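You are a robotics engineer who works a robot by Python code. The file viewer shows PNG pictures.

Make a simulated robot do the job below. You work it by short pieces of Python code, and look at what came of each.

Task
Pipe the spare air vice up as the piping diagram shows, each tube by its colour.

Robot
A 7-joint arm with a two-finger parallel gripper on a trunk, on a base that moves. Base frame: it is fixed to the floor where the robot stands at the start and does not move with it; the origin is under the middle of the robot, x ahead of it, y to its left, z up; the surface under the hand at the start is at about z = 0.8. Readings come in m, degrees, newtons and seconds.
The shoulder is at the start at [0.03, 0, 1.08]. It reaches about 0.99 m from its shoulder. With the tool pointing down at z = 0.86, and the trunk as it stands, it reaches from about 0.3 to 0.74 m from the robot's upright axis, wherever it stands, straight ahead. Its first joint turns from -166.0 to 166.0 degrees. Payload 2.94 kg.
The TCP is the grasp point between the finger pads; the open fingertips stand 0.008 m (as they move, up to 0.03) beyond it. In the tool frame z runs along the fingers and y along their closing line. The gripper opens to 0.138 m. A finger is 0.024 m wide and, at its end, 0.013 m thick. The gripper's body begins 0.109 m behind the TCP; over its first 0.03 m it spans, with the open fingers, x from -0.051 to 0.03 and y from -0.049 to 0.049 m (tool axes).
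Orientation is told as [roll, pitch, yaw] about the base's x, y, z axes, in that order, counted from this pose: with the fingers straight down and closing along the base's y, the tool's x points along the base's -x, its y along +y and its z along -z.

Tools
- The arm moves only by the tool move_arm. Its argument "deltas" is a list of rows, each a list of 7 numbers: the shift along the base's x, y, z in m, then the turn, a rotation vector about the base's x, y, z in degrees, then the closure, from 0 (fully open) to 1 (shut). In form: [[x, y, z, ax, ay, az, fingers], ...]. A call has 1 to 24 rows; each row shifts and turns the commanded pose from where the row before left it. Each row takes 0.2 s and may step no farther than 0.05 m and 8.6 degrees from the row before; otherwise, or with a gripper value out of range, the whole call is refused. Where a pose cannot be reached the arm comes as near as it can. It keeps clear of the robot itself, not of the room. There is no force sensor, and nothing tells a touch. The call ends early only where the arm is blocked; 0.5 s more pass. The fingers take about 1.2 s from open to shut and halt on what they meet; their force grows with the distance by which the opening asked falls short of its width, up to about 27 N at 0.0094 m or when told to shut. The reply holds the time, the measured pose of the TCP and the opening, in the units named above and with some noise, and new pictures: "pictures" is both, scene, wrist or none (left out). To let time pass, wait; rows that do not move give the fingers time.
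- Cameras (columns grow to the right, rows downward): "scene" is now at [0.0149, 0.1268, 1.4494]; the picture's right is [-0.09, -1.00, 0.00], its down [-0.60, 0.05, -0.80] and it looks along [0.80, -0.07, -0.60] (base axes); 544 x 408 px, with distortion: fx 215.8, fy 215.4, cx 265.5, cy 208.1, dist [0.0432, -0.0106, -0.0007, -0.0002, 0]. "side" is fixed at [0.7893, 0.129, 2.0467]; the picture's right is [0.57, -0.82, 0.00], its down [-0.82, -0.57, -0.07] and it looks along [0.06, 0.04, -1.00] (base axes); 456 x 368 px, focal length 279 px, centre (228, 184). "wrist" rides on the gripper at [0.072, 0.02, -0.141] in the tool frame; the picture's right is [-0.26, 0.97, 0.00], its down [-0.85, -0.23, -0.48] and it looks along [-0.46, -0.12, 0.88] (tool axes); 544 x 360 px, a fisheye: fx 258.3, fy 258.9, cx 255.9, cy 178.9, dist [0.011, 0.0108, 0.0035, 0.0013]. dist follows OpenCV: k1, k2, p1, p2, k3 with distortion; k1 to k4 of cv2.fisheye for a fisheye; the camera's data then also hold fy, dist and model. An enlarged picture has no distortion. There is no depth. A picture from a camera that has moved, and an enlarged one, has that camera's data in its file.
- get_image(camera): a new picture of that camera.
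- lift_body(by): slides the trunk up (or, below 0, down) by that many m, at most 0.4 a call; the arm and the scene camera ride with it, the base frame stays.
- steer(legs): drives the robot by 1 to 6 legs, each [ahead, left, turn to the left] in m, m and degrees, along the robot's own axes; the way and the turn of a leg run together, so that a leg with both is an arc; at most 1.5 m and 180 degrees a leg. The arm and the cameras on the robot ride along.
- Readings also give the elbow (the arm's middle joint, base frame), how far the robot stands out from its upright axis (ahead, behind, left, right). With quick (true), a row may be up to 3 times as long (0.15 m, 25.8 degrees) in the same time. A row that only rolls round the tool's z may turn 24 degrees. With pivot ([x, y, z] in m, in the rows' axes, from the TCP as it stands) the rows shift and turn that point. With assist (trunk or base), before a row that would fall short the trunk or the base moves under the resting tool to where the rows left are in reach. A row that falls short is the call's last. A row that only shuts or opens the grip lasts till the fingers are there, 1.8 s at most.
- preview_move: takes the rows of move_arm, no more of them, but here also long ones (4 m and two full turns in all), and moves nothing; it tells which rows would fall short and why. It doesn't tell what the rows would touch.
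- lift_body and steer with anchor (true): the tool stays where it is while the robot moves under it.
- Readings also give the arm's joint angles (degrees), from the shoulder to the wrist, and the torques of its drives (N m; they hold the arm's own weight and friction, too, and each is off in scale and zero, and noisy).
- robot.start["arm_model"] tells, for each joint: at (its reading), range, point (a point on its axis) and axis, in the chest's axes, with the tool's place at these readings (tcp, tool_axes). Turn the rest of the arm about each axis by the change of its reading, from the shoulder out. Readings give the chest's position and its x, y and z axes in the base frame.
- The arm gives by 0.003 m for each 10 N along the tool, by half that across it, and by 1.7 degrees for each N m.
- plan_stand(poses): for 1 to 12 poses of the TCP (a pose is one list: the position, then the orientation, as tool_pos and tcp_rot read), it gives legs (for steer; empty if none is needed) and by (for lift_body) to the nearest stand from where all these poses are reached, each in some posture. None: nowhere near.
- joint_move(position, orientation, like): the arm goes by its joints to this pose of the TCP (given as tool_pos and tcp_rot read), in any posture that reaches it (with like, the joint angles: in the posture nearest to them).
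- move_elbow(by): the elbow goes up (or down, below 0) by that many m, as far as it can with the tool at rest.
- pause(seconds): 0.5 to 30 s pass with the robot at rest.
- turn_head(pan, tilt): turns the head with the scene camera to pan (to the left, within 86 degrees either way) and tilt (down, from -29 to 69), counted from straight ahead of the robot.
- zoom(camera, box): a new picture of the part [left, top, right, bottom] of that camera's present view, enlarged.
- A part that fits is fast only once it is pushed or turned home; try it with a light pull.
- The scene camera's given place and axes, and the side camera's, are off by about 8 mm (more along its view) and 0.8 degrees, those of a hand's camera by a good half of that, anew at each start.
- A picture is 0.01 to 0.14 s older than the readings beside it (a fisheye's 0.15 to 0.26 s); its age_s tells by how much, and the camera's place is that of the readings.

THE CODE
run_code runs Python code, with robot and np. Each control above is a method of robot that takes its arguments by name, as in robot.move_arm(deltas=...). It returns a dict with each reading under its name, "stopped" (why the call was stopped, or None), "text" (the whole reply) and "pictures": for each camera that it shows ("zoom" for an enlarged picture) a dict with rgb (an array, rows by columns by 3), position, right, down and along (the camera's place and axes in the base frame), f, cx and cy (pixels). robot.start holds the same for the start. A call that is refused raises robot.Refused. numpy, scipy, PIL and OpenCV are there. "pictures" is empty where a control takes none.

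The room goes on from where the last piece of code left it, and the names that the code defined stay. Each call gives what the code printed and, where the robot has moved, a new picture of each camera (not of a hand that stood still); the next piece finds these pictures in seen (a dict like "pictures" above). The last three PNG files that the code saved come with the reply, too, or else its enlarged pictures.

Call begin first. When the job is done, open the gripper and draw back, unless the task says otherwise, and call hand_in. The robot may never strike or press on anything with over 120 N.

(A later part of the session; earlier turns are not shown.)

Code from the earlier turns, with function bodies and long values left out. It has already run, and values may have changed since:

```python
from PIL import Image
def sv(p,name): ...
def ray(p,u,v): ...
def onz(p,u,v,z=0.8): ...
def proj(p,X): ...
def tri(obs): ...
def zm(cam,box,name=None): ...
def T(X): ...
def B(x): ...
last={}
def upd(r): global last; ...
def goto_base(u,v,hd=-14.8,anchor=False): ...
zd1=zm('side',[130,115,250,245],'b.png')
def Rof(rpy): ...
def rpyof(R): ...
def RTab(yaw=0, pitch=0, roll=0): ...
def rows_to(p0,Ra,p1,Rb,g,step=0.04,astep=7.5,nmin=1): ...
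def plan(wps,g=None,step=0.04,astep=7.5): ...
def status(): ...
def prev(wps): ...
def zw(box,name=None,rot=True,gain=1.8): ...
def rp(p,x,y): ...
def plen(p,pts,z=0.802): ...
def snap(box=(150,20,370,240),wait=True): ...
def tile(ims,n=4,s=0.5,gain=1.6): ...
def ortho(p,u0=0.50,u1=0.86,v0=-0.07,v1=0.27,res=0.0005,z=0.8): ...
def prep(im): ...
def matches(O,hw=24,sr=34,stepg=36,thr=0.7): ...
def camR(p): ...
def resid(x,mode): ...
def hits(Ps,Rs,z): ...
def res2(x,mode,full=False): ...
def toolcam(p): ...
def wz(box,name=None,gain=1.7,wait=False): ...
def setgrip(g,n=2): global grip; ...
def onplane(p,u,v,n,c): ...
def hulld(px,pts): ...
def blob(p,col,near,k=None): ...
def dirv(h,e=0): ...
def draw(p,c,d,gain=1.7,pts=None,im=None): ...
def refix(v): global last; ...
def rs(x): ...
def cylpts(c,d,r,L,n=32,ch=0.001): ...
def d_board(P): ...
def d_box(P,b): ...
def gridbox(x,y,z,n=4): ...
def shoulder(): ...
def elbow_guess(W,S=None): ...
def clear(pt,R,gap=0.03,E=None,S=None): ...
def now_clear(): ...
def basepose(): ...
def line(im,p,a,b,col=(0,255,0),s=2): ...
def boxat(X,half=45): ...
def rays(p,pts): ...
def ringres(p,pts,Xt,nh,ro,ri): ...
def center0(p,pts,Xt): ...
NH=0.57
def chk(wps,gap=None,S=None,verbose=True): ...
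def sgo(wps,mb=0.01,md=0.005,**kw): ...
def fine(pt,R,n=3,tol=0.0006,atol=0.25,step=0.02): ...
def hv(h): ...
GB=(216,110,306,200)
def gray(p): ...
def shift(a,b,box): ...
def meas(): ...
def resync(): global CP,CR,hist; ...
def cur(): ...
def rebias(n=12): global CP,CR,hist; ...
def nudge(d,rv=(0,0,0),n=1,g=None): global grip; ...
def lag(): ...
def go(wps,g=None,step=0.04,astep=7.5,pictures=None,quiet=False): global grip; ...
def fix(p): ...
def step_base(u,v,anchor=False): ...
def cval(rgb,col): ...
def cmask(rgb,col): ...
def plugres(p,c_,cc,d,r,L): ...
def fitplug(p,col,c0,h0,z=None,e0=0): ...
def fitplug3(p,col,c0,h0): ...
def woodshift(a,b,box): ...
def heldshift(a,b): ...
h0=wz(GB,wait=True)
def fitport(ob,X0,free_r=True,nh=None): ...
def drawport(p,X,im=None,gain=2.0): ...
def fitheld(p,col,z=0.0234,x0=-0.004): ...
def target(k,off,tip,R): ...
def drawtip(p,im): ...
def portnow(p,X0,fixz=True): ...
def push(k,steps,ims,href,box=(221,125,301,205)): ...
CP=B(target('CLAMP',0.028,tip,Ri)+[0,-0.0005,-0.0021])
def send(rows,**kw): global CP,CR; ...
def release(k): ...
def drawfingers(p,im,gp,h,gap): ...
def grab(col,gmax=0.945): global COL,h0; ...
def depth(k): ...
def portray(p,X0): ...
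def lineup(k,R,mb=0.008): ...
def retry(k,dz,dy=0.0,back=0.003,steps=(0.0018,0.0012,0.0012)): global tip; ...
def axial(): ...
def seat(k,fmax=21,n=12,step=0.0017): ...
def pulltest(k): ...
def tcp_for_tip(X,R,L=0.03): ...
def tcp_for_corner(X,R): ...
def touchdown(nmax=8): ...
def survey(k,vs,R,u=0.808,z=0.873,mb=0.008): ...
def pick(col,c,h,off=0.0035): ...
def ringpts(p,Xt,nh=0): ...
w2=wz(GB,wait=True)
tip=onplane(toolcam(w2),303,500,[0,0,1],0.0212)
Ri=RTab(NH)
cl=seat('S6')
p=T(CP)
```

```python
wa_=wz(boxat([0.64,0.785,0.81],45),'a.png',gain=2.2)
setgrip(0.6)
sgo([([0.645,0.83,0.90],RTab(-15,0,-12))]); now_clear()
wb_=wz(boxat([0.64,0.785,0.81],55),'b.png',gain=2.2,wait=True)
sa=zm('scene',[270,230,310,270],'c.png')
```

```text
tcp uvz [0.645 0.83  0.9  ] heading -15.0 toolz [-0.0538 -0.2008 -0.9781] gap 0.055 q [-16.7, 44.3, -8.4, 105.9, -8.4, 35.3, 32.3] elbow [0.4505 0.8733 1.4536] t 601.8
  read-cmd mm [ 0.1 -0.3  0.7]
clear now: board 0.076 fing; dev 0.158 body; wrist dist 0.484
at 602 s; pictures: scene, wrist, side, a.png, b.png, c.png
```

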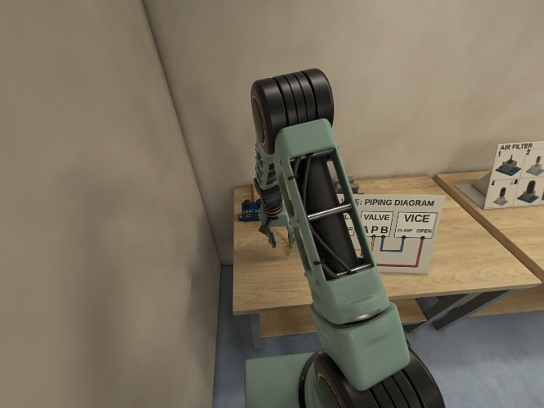

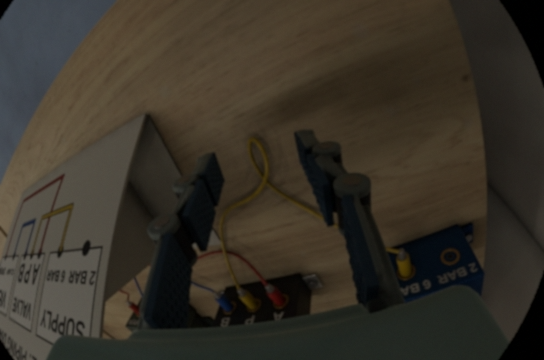

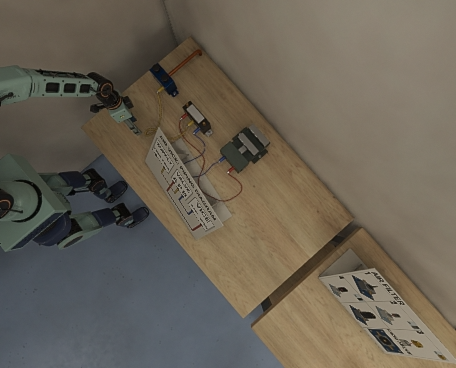

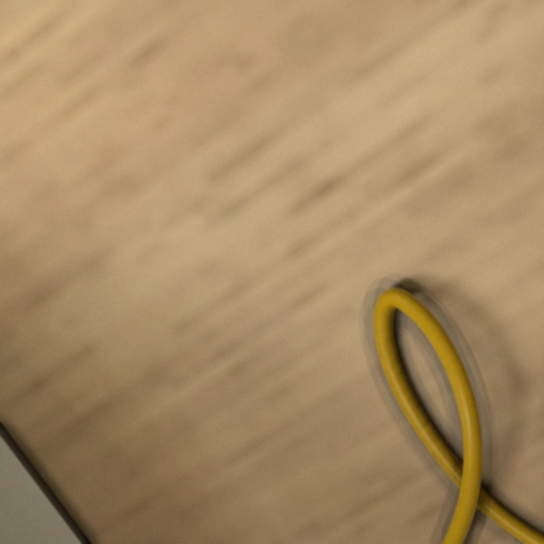

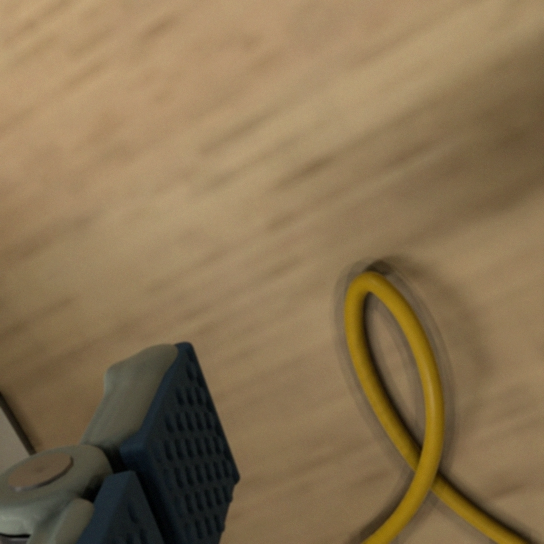

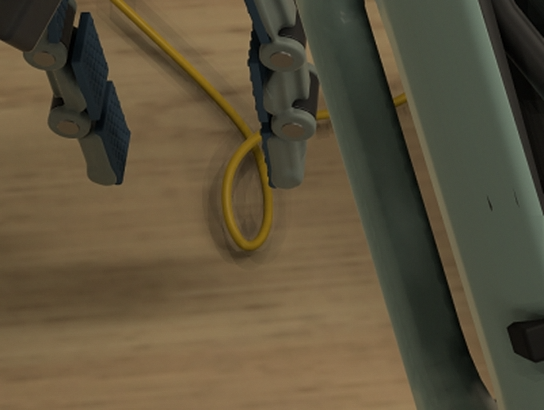

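```python
for n,a,b,c_ in [('apex',(393,297),(367,281),(248,246)),('upper',(472,420),(435,400),(229,195)),('lower',(412,400),(378,392),(268,200))]:
    X,e=tri([(wa_,*a),(wb_,*b),(sa,*c_)]); print(n,T(X),e,T(onz(wb_,*b,0.803)))
print('cross lower',T(onz(wb_,430,482,.803)),'S6 leg',T(onz(wb_,520,544,.803)))
Rs=RTab(0,0,-20)
def tcp_for_tip(X,R,L=0.028): return np.array(X)-T(R[:,2])*L
setgrip(1.0)
chk([(tcp_for_tip([0.69,0.85,0.85],Rs),Rs),(tcp_for_tip([0.69,0.85,0.815],Rs),Rs),(tcp_for_tip([0.69,0.765,0.815],Rs),Rs)])
```

```text
apex [0.6501 0.797  0.8041] [0.0025, 0.0031, 0.0056] [0.6487 0.7995 0.803 ]
upper [0.6813 0.7961 0.7991] [0.0006, 0.0015, 0.0013] [0.6795 0.7993 0.803 ]
lower [0.6726 0.7852 0.8024] [0.0037, 0.0028, 0.0058] [0.6726 0.7884 0.803 ]
cross lower [0.6978 0.788  0.803 ] S6 leg [0.721  0.7996 0.803 ]
[0.69  0.86  0.876] board 0.099 body; dev 0.111 body; wrist dist 0.534
[0.69  0.86  0.841] board 0.142 fing; dev 0.102 body; wrist dist 0.540
[0.69  0.775 0.841] board 0.058 body; dev 0.102 body; wrist dist 0.523
at 604 s; pictures: scene, wrist, side
```

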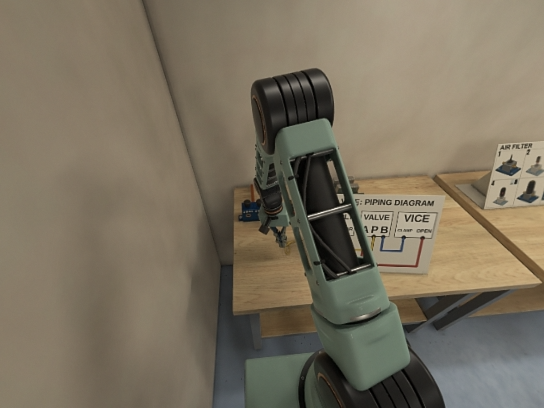

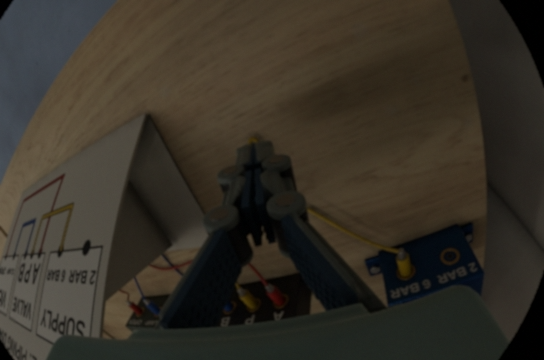

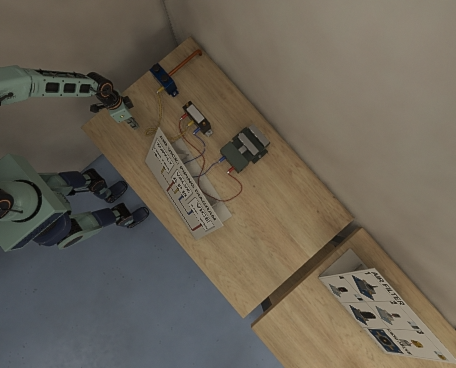

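```python
Rs=RTab(0,0,-10)
sgo([(tcp_for_tip([0.68,0.84,0.85],Rs),Rs),(tcp_for_tip([0.68,0.84,0.8105],Rs),Rs)],step=0.012,quiet=True,mb=0.02)
ims=[]
for v_ in (0.815,0.80,0.785,0.772):
    sgo([(tcp_for_tip([0.68,v_,0.8105],Rs),Rs)],step=0.005,quiet=True,mb=0.02); ims.append(np.clip(wz((176,70,336,230),wait=True)['rgb']*1.0,0,255))
now_clear()
sgo([(tcp_for_tip([0.68,0.785,0.86],Rs),Rs),(tcp_for_tip([0.66,0.88,0.92],Rs),Rs)],step=0.015,quiet=True,mb=0.02)
Image.fromarray(tile(ims,n=4,s=0.6,gain=2.2)).save('a.png')
a=zm('side',[130,85,200,155],'b.png')
```

```text
clear now: board 0.040 body; dev 0.119 body; wrist dist 0.507
at 615 s; pictures: scene, wrist, side, a.png, b.png
```

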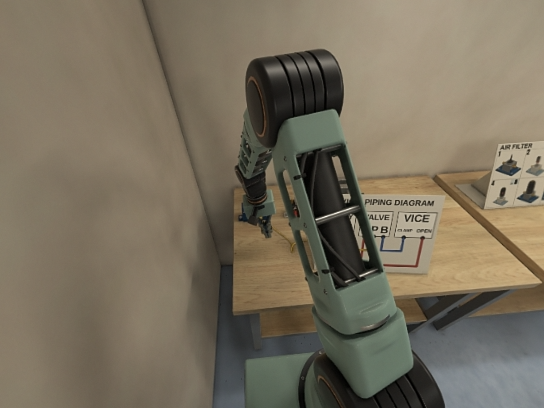

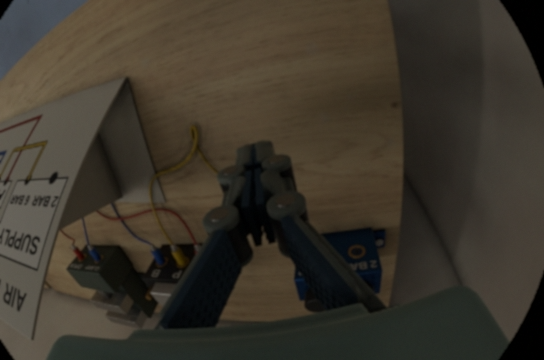

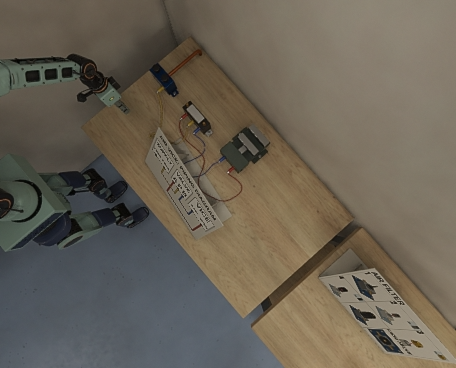

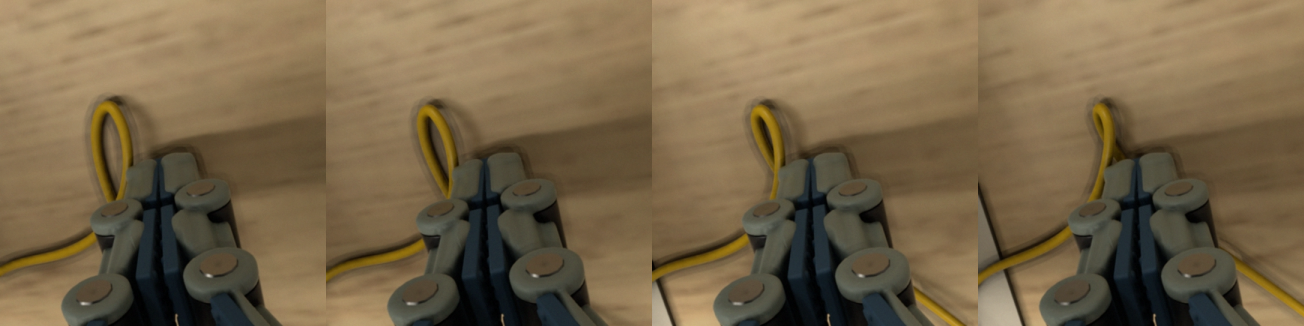

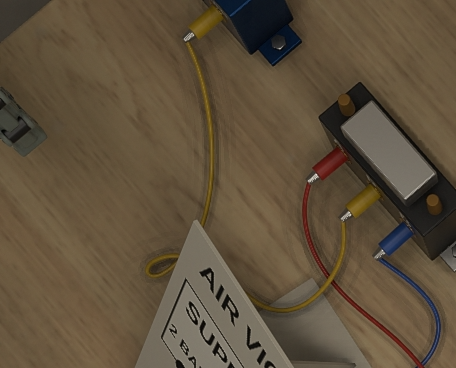

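```python
Rs=RTab(0,0,-18)
sgo([(tcp_for_tip([0.69,0.80,0.86],Rs),Rs),(tcp_for_tip([0.69,0.795,0.8135],Rs),Rs)],step=0.012,quiet=True,mb=0.02)
ims=[]
for v_ in (0.775,0.762,0.75,0.74):
    sgo([(tcp_for_tip([0.69,v_,0.8135],Rs),Rs)],step=0.005,quiet=True,mb=0.018); ims.append(np.clip(wz((176,70,336,230),wait=True)['rgb']*1.0,0,255))
now_clear()
sgo([(tcp_for_tip([0.69,0.76,0.86],Rs),Rs),(tcp_for_tip([0.66,0.86,0.92],Rs),Rs)],step=0.015,quiet=True,mb=0.018)
Image.fromarray(tile(ims,n=4,s=0.6,gain=2.2)).save('a.png')
setgrip(0.4); w=wz((110,70,330,290),'b.png',gain=2.2,wait=True)
```

```text
clear now: board 0.028 body; dev 0.108 body; wrist dist 0.519
at 630 s; pictures: scene, wrist, side, a.png, b.png
```

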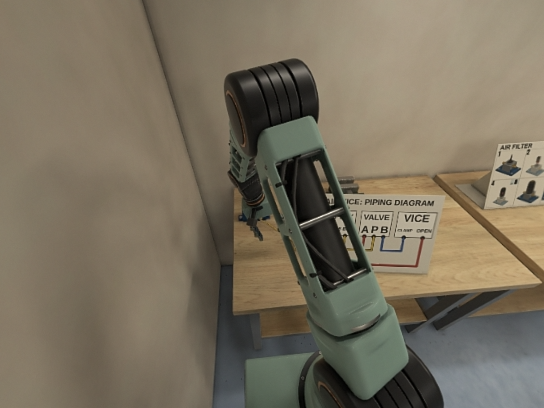

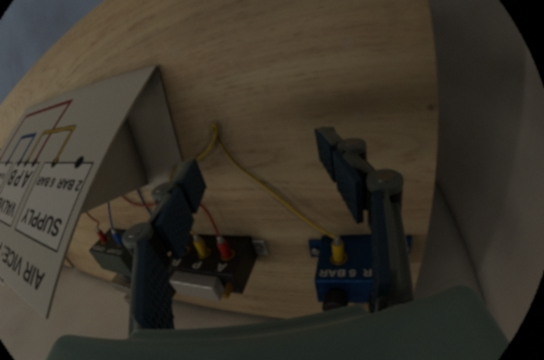

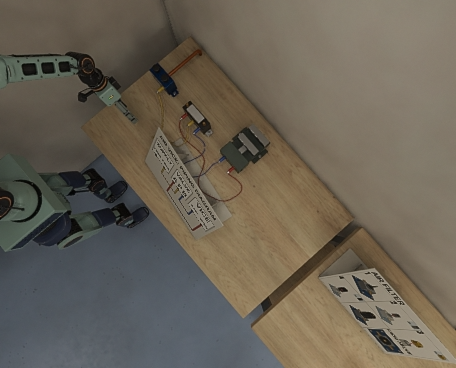

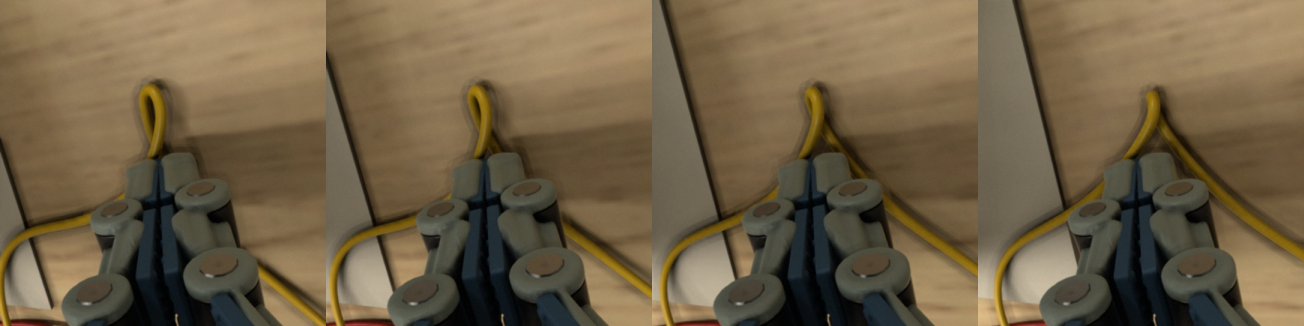

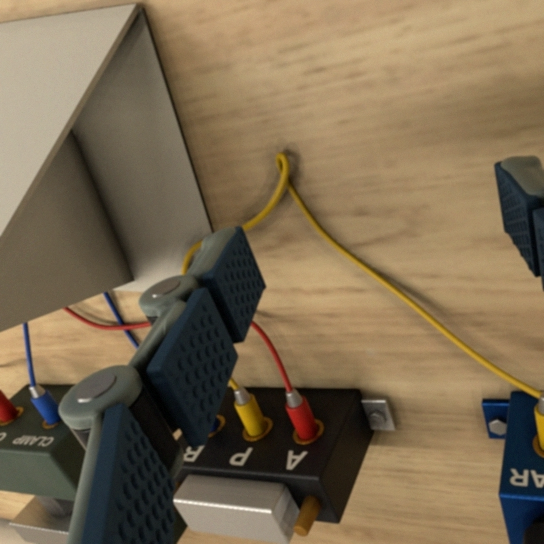

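```python
for n,a,z_ in [('apex',(283,157),.807),('split',(288,187),.803),('Pleg',(258,218),.812),('Pleg2',(195,250),.812),('S6leg',(325,235),.803),('S6leg2',(380,277),.803),('foot edge',(205,210),.803),('foot edge2',(150,30),.803)]: print(n,T(onz(w,*a,z_)))
setgrip(1.0)
Rs=RTab(0,0,-15)
chk([(tcp_for_tip([0.715,0.752,0.87],Rs),Rs),(tcp_for_tip([0.715,0.752,0.807],Rs),Rs),(tcp_for_tip([0.695,0.752,0.807],Rs),Rs)])
print(clear(tcp_for_tip([0.695,0.785,0.812],Rs),Rs,0.07))
```

```text
apex [0.6648 0.7667 0.807 ]
split [0.6846 0.7608 0.803 ]
Pleg [0.6986 0.7384 0.812 ]
Pleg2 [0.7163 0.6804 0.812 ]
S6leg [0.719  0.7748 0.803 ]
S6leg2 [0.7521 0.8033 0.803 ]
foot edge [0.6922 0.6944 0.803 ]
foot edge2 [0.5831 0.7095 0.803 ]
[0.715 0.759 0.897] board 0.037 body; dev 0.119 fing; wrist dist 0.533
[0.715 0.759 0.834] board 0.035 body; dev 0.084 body; wrist dist 0.544
[0.695 0.759 0.834] board 0.032 body; dev 0.086 body; wrist dist 0.524
(np.float64(0.0616457591669861), 'fing', np.float64(0.1010697592434058), 'body', np.float64(0.5259825662259636))
at 632 s; pictures: scene, wrist, side
```

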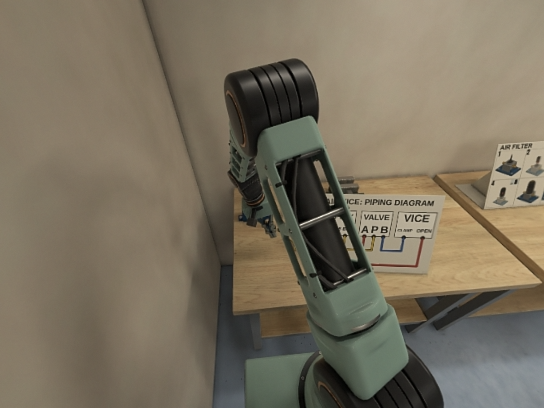

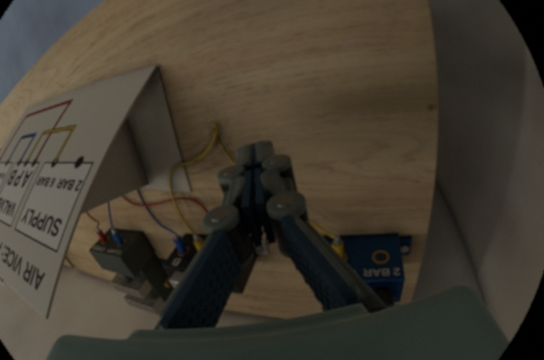

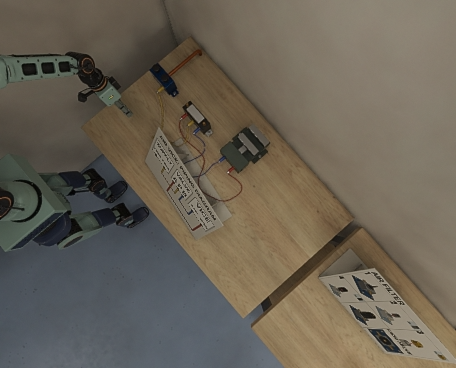

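```python
rebias(8)
def spreadpose(u,v,roll,gap,L):
    R=RTab(0,0,roll); zc=0.8018+(gap/2+0.013)*np.sin(np.radians(-roll)); return tcp_for_tip([u,v,zc],R,L),R
p1,R1=spreadpose(0.735,0.753,-11,0,0.0285)
sgo([(p1+[0,0.01,0.05],R1),(p1,R1)],step=0.012,quiet=True,mb=0.015); print(last['joint torques'],lag())
ims=[wz((176,70,336,230),wait=True)['rgb']]
p1,R1=spreadpose(0.703,0.755,-11,0,0.0285); sgo([(p1,R1)],step=0.005,quiet=True,mb=0.015); print(last['joint torques'],lag())
ims.append(wz((176,70,336,230),wait=True)['rgb'])
for gap,v_,roll in ((0.014,0.762,-9),(0.028,0.769,-7),(0.044,0.777,-5),(0.06,0.785,-4)):
    p1,R1=spreadpose(0.70,v_,roll,gap,0.030); sgo([(p1,R1)],step=0.004,quiet=True,mb=0.015,g=1-gap/0.138); print(gap,last['joint torques'],lag())
    ims.append(wz((176,70,336,230),wait=True)['rgb'])
now_clear()
Image.fromarray(tile(ims,n=3,s=0.7,gain=2.2)).save('a.png')
```

```text
rebias mm [-1.3  0.3  0.1] deg [ 0.05 -0.04  0.16] n 8
[-0.04, -21.86, -1.92, -5.05, -0.21, 0.03, 0.05] [ 0.8  0.8 -0.1]
[0.48, -21.42, -1.82, -5.14, -0.1, 0.16, -0.03] [ 0.8 -0.3  0.5]
0.014 [0.9, -20.68, -1.38, -4.73, -0.03, 0.02, -0.03] [-0.9  0.   0. ]
0.028 [0.96, -20.17, -0.87, -5.05, -0.07, 0.05, -0.01] [0.6 0.4 0.7]
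0.044 [0.48, -20.47, -0.31, -4.55, 0.04, -0.01, -0.03] [1.5 0.4 0.5]
0.06 [0.63, -19.42, -0.2, -4.48, 0.04, -0.05, -0.03] [-0.   1.5 -0.2]
clear now: board 0.040 body; dev 0.100 body; wrist dist 0.527
at 644 s; pictures: scene, wrist, side, a.png
```

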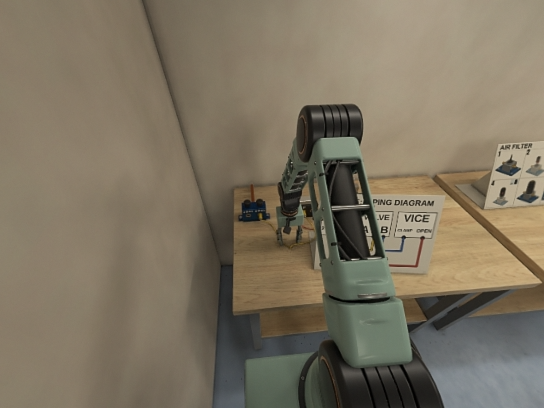

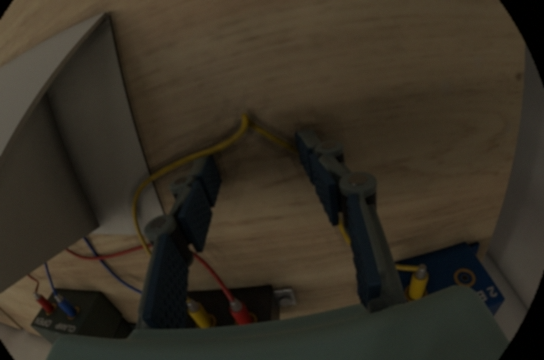

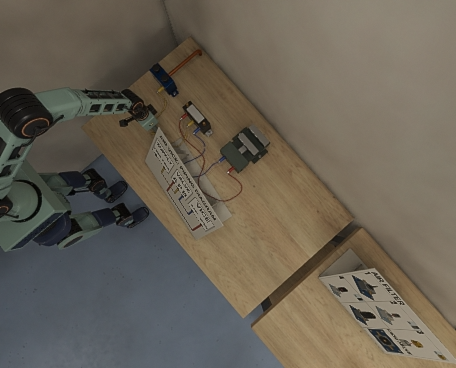

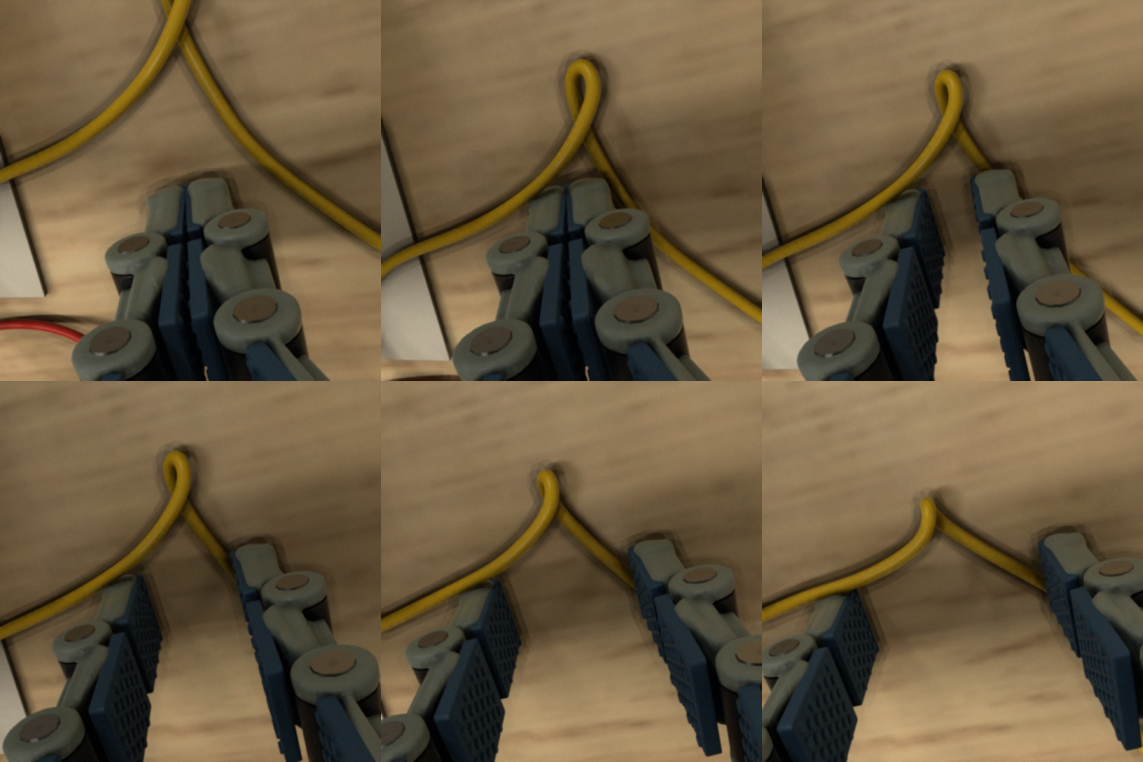

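```python
ims=[]
for gap,v_,roll in ((0.07,0.790,-3),(0.08,0.795,-2.5),(0.09,0.80,-2)):
    p1,R1=spreadpose(0.70,v_,roll,gap,0.030-max(0,gap-0.06)*0.08); sgo([(p1,R1)],step=0.003,quiet=True,mb=0.015,g=1-gap/0.138); print(gap,last['joint torques'],lag())
    ims.append(wz((166,60,346,240),wait=True)['rgb'])
now_clear()
Image.fromarray(tile(ims,n=3,s=0.8,gain=2.2)).save('a.png')
```

```text
0.07 [0.36, -19.76, 0.15, -4.52, 0.12, -0.15, -0.04] [ 0.2 -0.1  0.6]
0.08 [0.25, -19.92, 0.03, -4.51, 0.05, -0.1, 0.0] [1.  1.5 0.6]
0.09 [-0.25, -20.89, -0.73, -4.69, -0.07, 0.0, 0.04] [ 1.5 -0.2  0.4]
clear now: board 0.048 fing; dev 0.098 body; wrist dist 0.527
at 648 s; pictures: scene, wrist, side, a.png
```

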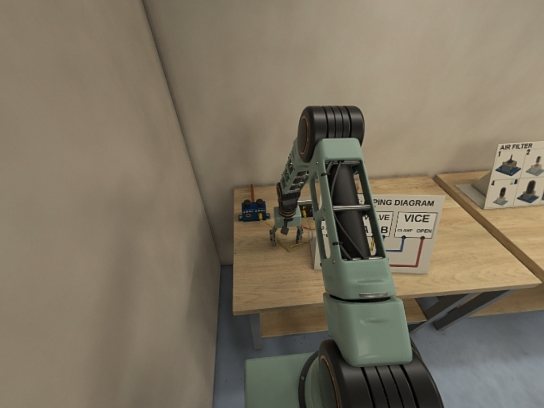

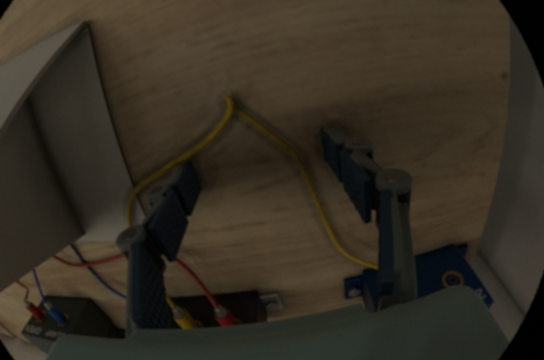

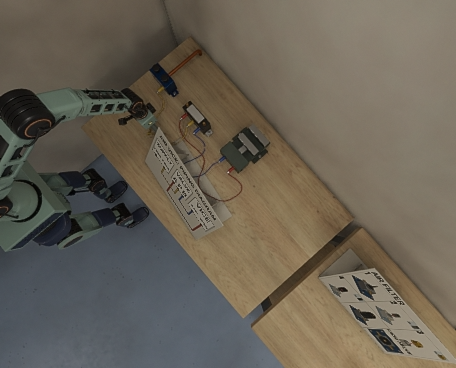

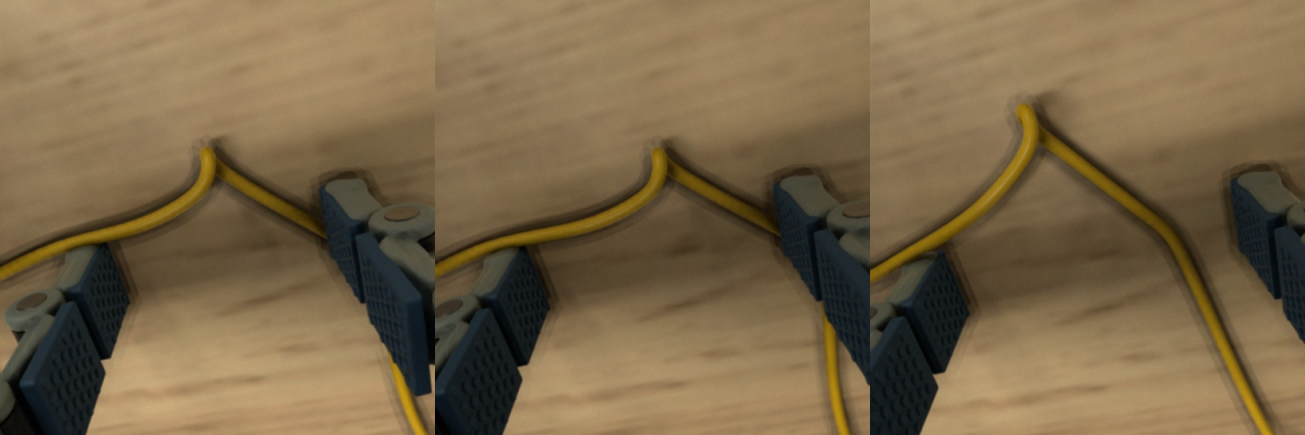

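```python
p=wz((166,60,346,240))
for n,a,z_ in [('apex',(190,130),.806),('l1',(215,168),.8022),('l2',(290,228),.8022),('l3',(372,295),.8022),('l4',(430,420),.8022)]: print(n,T(onz(p,*a,z_)))
q=T(CP); sgo([(q+[0,0.005,0.05],None),([0.69,0.84,0.90],RTab(0,0))],step=0.015,quiet=True,mb=0.015)
setgrip(0.7)
sgo([([0.69,0.85,0.90],RTab(-65,0)),([0.70,0.83,0.875],RTab(-130,0))],mb=0.015); rebias(4); now_clear()
w=wz((176,70,336,230),'a.png',gain=2.2,wait=True)
```

```text
apex [0.6528 0.7916 0.806 ]
l1 [0.6632 0.794  0.8022]
l2 [0.6819 0.8079 0.8022]
l3 [0.7045 0.8244 0.8022]
l4 [0.7465 0.8333 0.8022]
tcp uvz [0.7   0.83  0.875] heading -130.0 toolz [ 0. -0. -1.] gap 0.0412 q [-20.2, 52.9, -23.1, 97.0, 31.9, 37.0, 109.1] elbow [0.4777 0.8921 1.4088] t 654.3
  read-cmd mm [ 0.6  0.5 -0.8]
rebias mm [0.7 0.3 0.2] deg [-0.06  0.    0.03] n 4
clear now: board 0.075 body; dev 0.091 cam; wrist dist 0.521
at 655 s; pictures: scene, wrist, side, a.png
```

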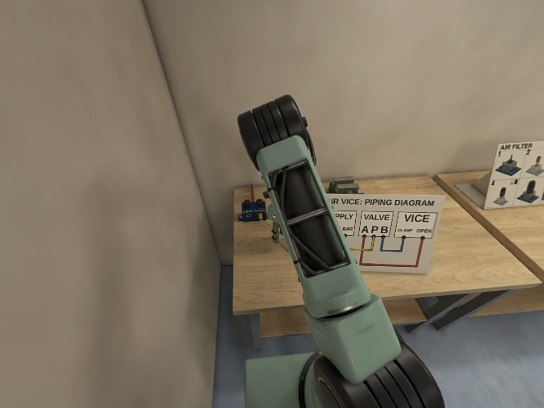

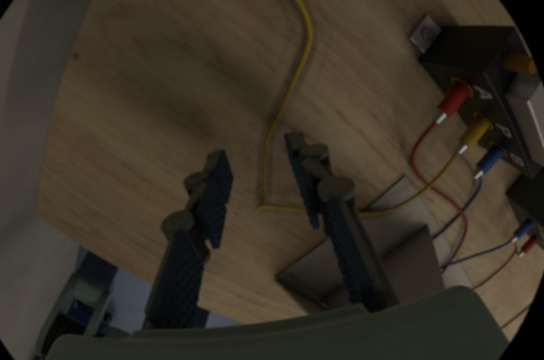

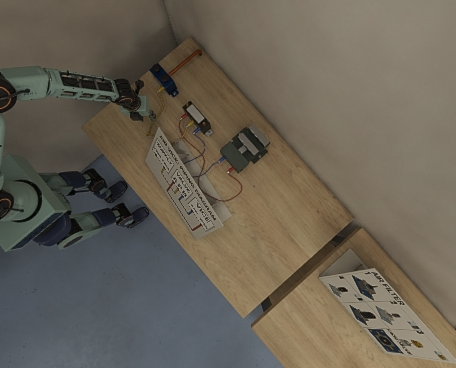

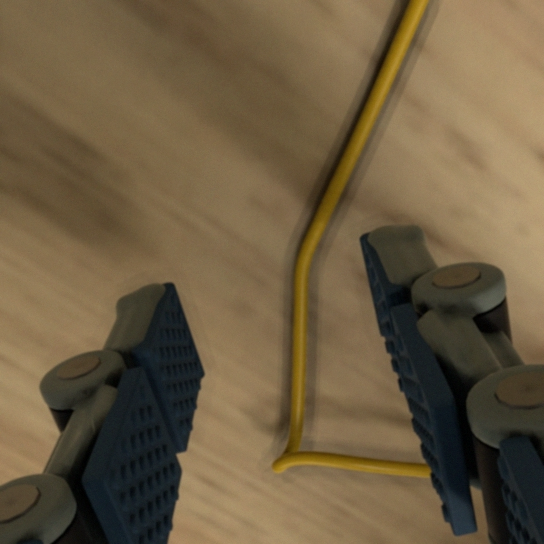

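```python
a1=T(onz(w,301,280,.8022)); a2=T(onz(w,297,420,.8022)); m=(a1*0.75+a2*0.25); h=np.degrees(np.arctan2(*(a2-a1)[1::-1])); print(a1,a2,m,h)
setgrip(0.86)
sgo([([m[0],m[1],0.85],RTab(h)),([m[0],m[1],0.8315],RTab(h))],step=0.008,quiet=True,mb=0.015)
print(touchdown(10))
setgrip(0.94,2); setgrip(0.98,2); print(last['finger_gap'])
nudge([0,0,0.02],n=3); print(last['finger_gap'])
ims=[]
for X,hh in (([0.685,0.86,0.865],-110),([0.675,0.895,0.87],-75),([0.668,0.915,0.87],-60)):
    sgo([(X,RTab(hh))],step=0.008,astep=5,quiet=True,mb=0.015); print(X,last['finger_gap'],last['joint torques']); ims.append(wz((176,110,376,310),wait=True)['rgb'])
Image.fromarray(tile(ims,n=3,s=0.8,gain=2.2)).save('a.png')
a=zm('side',[125,85,205,155],'b.png')
```

```text
[0.6948 0.8174 0.8022] [0.6566 0.7907 0.8022] [0.6852 0.8107 0.8022] -145.0302834206095
  z 0.8309 dJ2 0.07 [-0.6  0.9  0.2]
  z 0.8303 dJ2 0.10 [-0.3  0.4 -1.3]
  z 0.8297 dJ2 0.15 [-0.3  0.4 -0.6]
  z 0.8291 dJ2 0.89 [-0.3  0.4 -0.5]
True
0.0041
0.0041
[0.685, 0.86, 0.865] 0.0041 [0.82, -19.11, -3.41, -4.97, 0.04, 0.1, 0.02]
[0.675, 0.895, 0.87] 0.0041 [0.56, -19.93, -1.74, -4.66, 0.13, -0.1, -0.06]
[0.668, 0.915, 0.87] 0.0041 [0.45, -19.02, -1.23, -5.19, 0.05, 0.12, 0.01]
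at 672 s; pictures: scene, wrist, side, a.png, b.png
```

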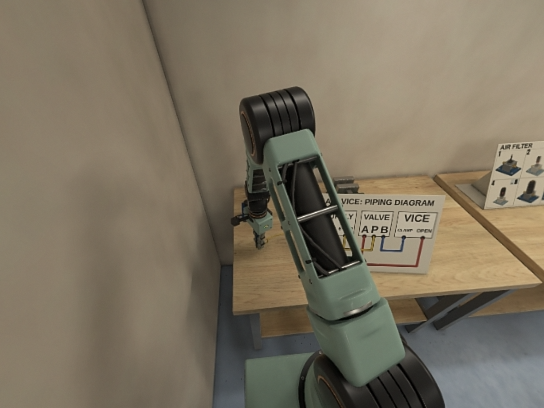

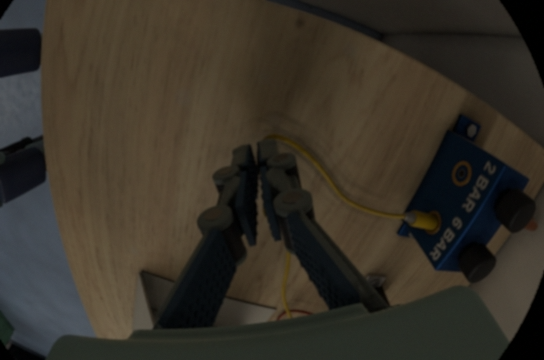

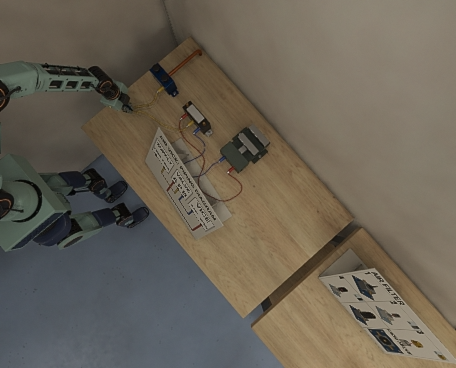

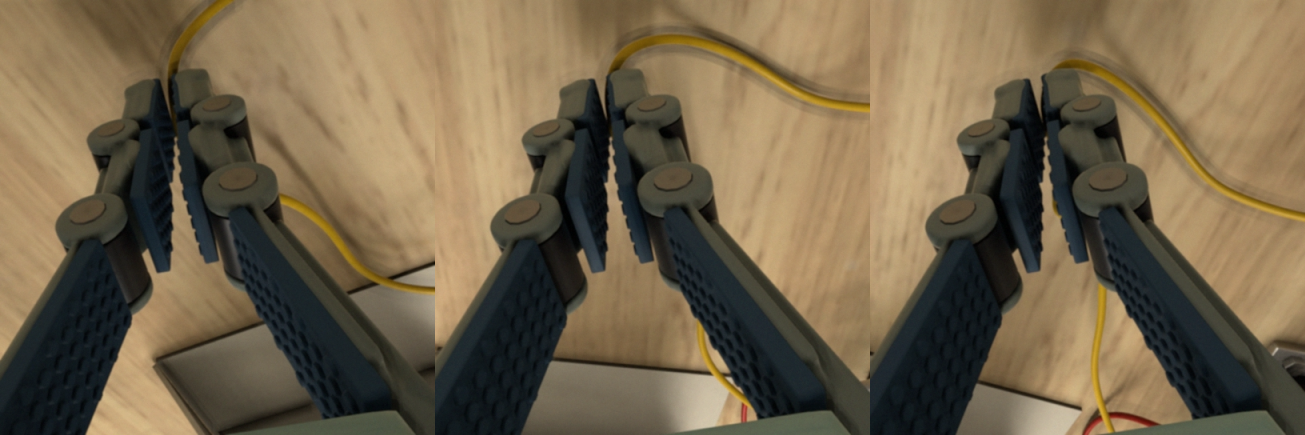

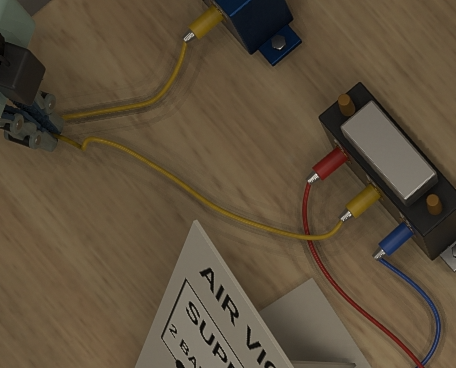

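```python
sgo([([0.675,0.93,0.87],RTab(-85))],step=0.006,astep=5,quiet=True,mb=0.015)
b0=np.array(upd(robot.pause(seconds=0.5))['joint torques']); ims=[]
for i in range(8):
    nudge([-0.0015,0.0058,0],n=2); t=np.array(upd(robot.pause(seconds=0.5))['joint torques']); F=np.hypot(*(t-b0)[4:6]*[1/np.sin(np.radians(last['joint angles'][5])),1])/0.3
    print(T(CP),'F %.1f'%F,last['finger_gap'],t); ims.append(zm('side',[125,85,195,140])['rgb'])
    if F>1.8: break
Image.fromarray(tile(ims[-4:],n=2,s=1.1,gain=1.5)).save('a.png')
```

```text
[0.6735 0.9358 0.87  ] F 0.4 0.0041 [  0.3  -19.88  -2.3   -5.1    0.1    0.05  -0.01]
[0.672  0.9416 0.87  ] F 0.6 0.0041 [  0.2  -19.98  -1.98  -4.79   0.14   0.09   0.01]
[0.6705 0.9474 0.87  ] F 1.3 0.0041 [  0.   -19.9   -1.58  -4.93   0.23   0.21   0.02]
[0.669  0.9532 0.87  ] F 2.8 0.0041 [ -0.82 -19.98  -0.59  -4.8    0.45   0.41   0.01]
at 679 s; pictures: scene, wrist, side, a.png
```

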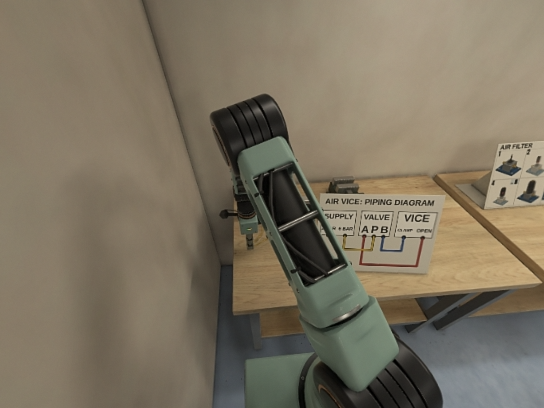

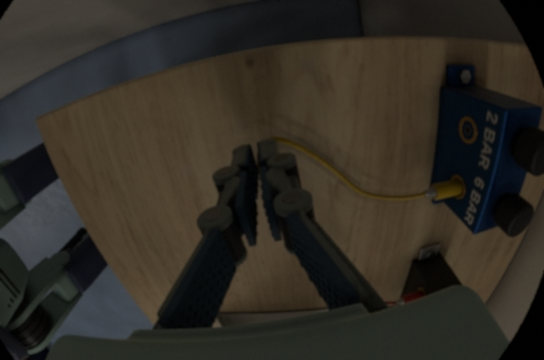

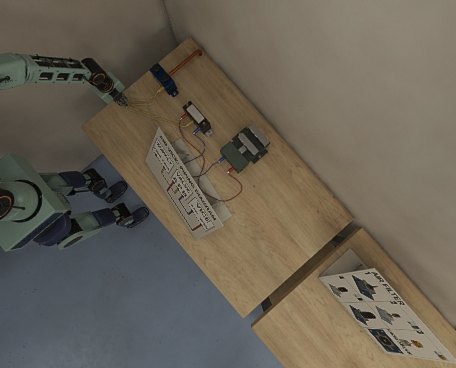

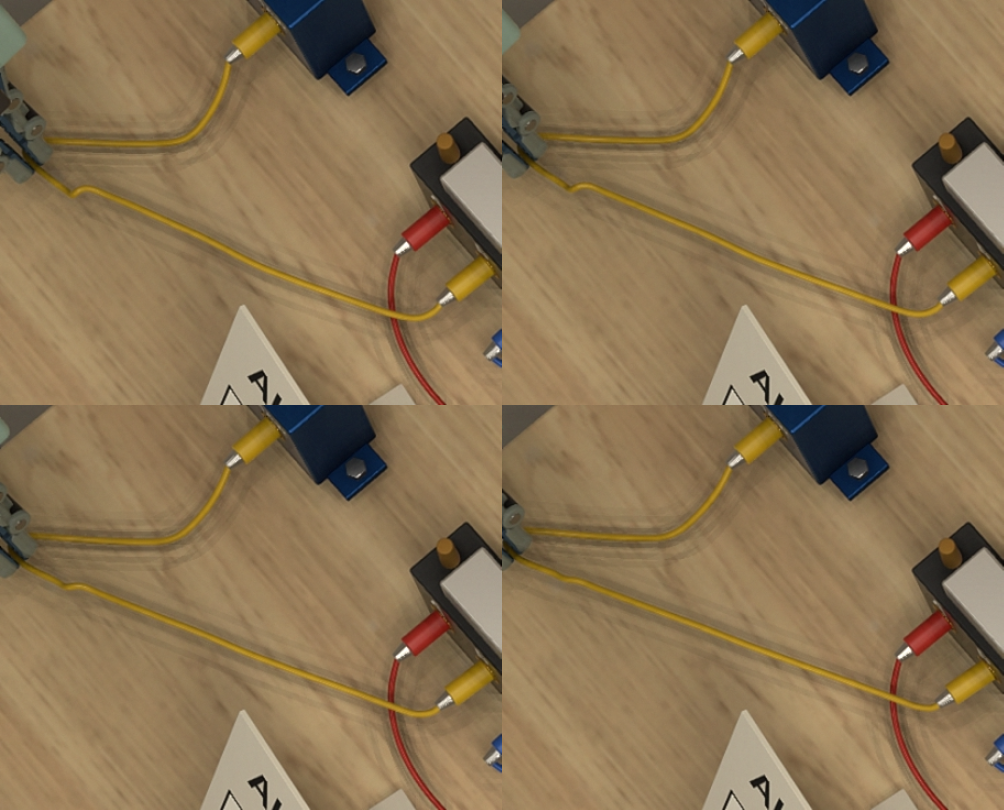

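```python
sgo([([0.668,0.92,0.865],RTab(-100)),([0.66,0.88,0.85],RTab(-130)),([0.655,0.865,0.833],RTab(-145))],step=0.008,astep=5,quiet=True,mb=0.015); print(last['joint torques'])
setgrip(0.92,2); setgrip(0.8,2)
sgo([([0.655,0.865,0.90],None),([0.66,0.87,0.97],RTab(-60)),([0.66,0.87,1.0],RTab(0))],mb=0.015); setgrip(0.0)
w=wz((110,20,400,310),'a.png',gain=2.2,wait=True)
a=zm('side',[125,70,225,170],'b.png')
```

```text
[0.62, -19.22, -3.63, -3.79, 0.01, -0.06, -0.03]
tcp uvz [0.66 0.87 1.  ] heading 0.0 toolz [-0.  0. -1.] gap 0.0275 q [-6.5, 31.5, 2.5, 105.9, -2.1, 42.8, 9.6] elbow [0.4019 0.8285 1.5083] t 689.1
  read-cmd mm [-0.   0.4 -1.3]
at 691 s; pictures: scene, wrist, side, a.png, b.png
```

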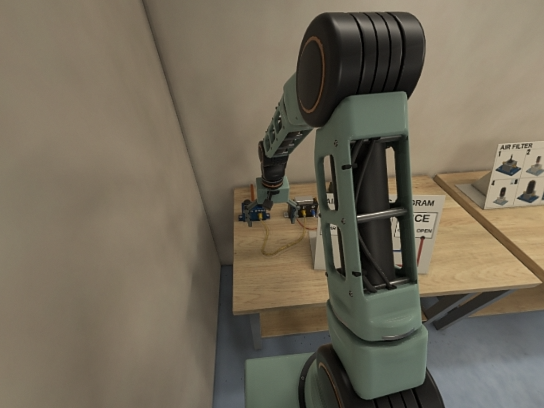

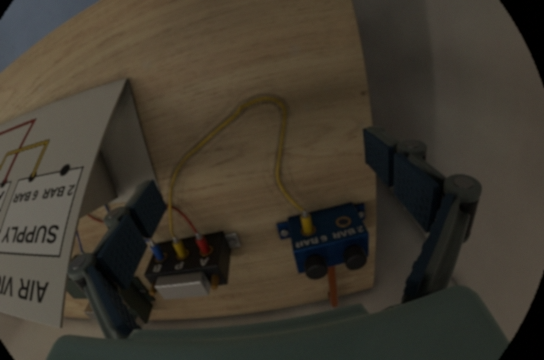

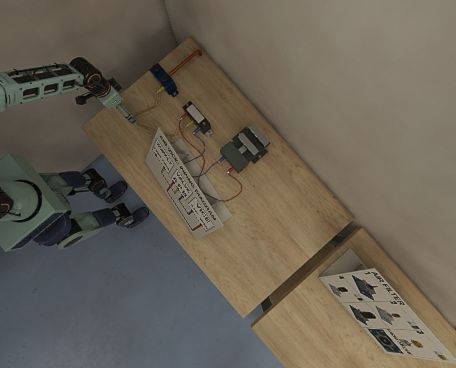

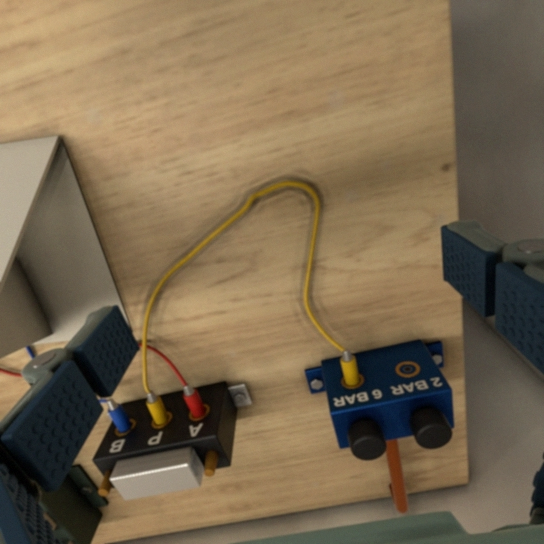

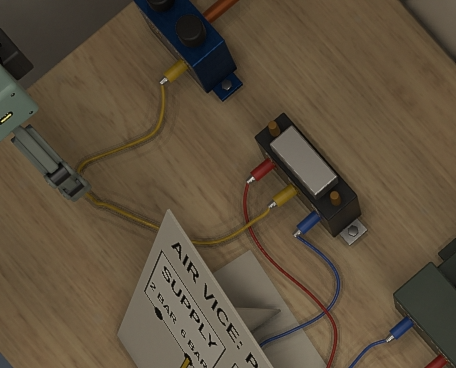

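```python
setgrip(0.45)
sgo([([0.76,0.86,1.02],RTab(-35,0)),([0.79,0.82,0.985],RTab(-65,10))],mb=0.02,md=0.02,quiet=True); now_clear()
upd(robot.pause(seconds=1))
v1=wz(boxat([0.83,0.70,0.847],42)); v2=wz(boxat([0.83,0.457,0.847],28))
sgo([([0.79,0.88,1.02],RTab(-40,0))],mb=0.02,md=0.02,quiet=True)
v3=wz(boxat([0.83,0.91,0.847],35),wait=True)
Image.fromarray(tile([v['rgb'][::-1,::-1] for v in (v3,v1,v2)],n=3,s=0.85,gain=2.3)).save('a.png')
sgo([([0.70,0.87,1.16],RTab(0,0)),([0.56,0.80,1.20],RTab(0,0))],quiet=True); setgrip(0.0)
r=step_base(0.0,0.55)
upd(robot.pause(seconds=3))
zd3=zm('side',[130,115,250,245]); Image.fromarray(np.hstack([zd1['rgb'],zd3['rgb']])).save('b.png')
a=zm('side',[130,55,275,215],'c.png')
```

```text
clear now: board 0.097 body; dev 0.040 fing; wrist dist 0.588
base (array([-0.0014,  0.5529,  1.217 ]), np.float64(-14.992312004866793)) [0.456, 0.283, 0.283, 0.283]
tcp uvz [0.4051 0.5529 1.1985] heading -0.2 toolz [-0.     -0.0035 -1.    ] gap 0.138 q [-2.0, 0.8, -1.9, 112.2, -0.2, 67.0, 0.0] elbow [0.0656 0.5509 1.5762] t 704.1
at 707 s; pictures: scene, wrist, side, a.png, b.png, c.png
```

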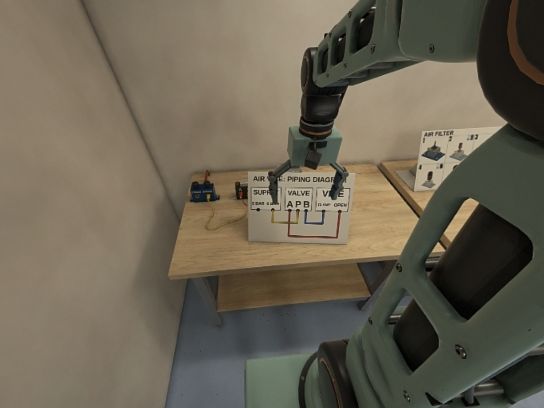

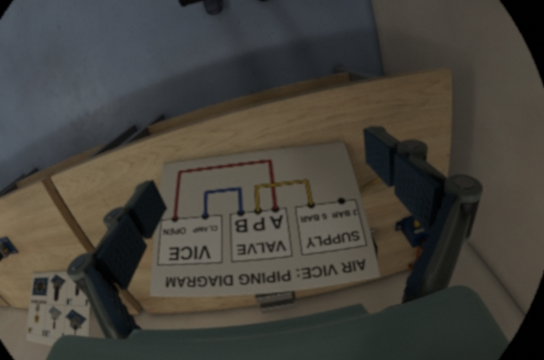

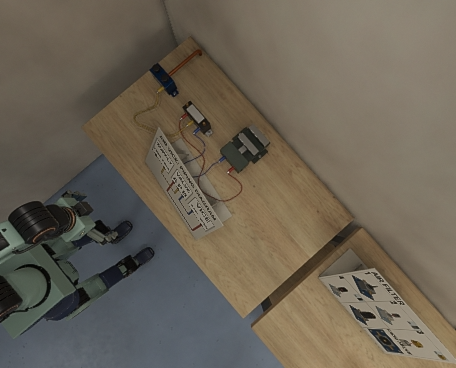

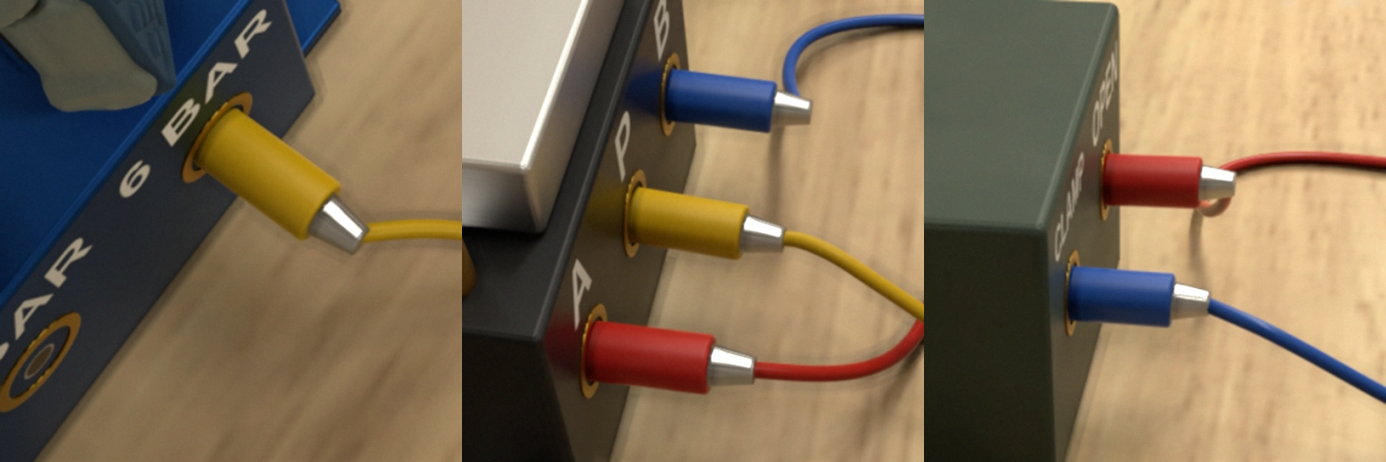

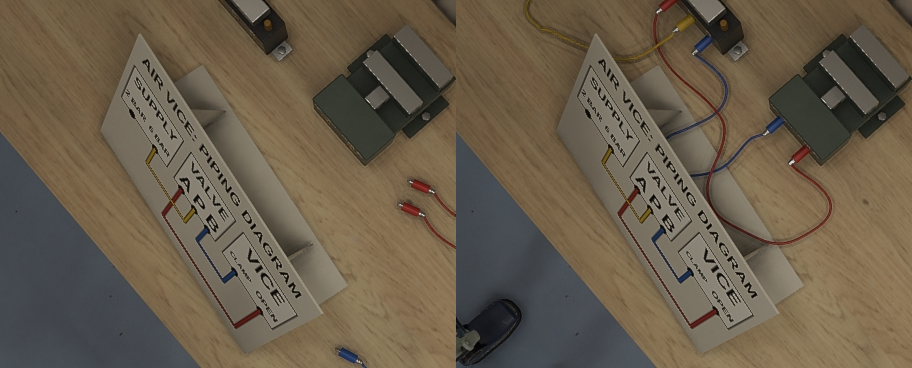

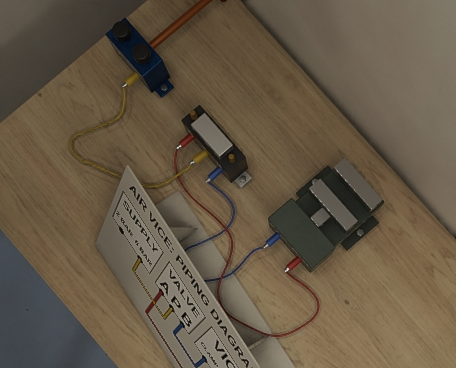

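Request:
hand_in()

```text
Handed in.
```

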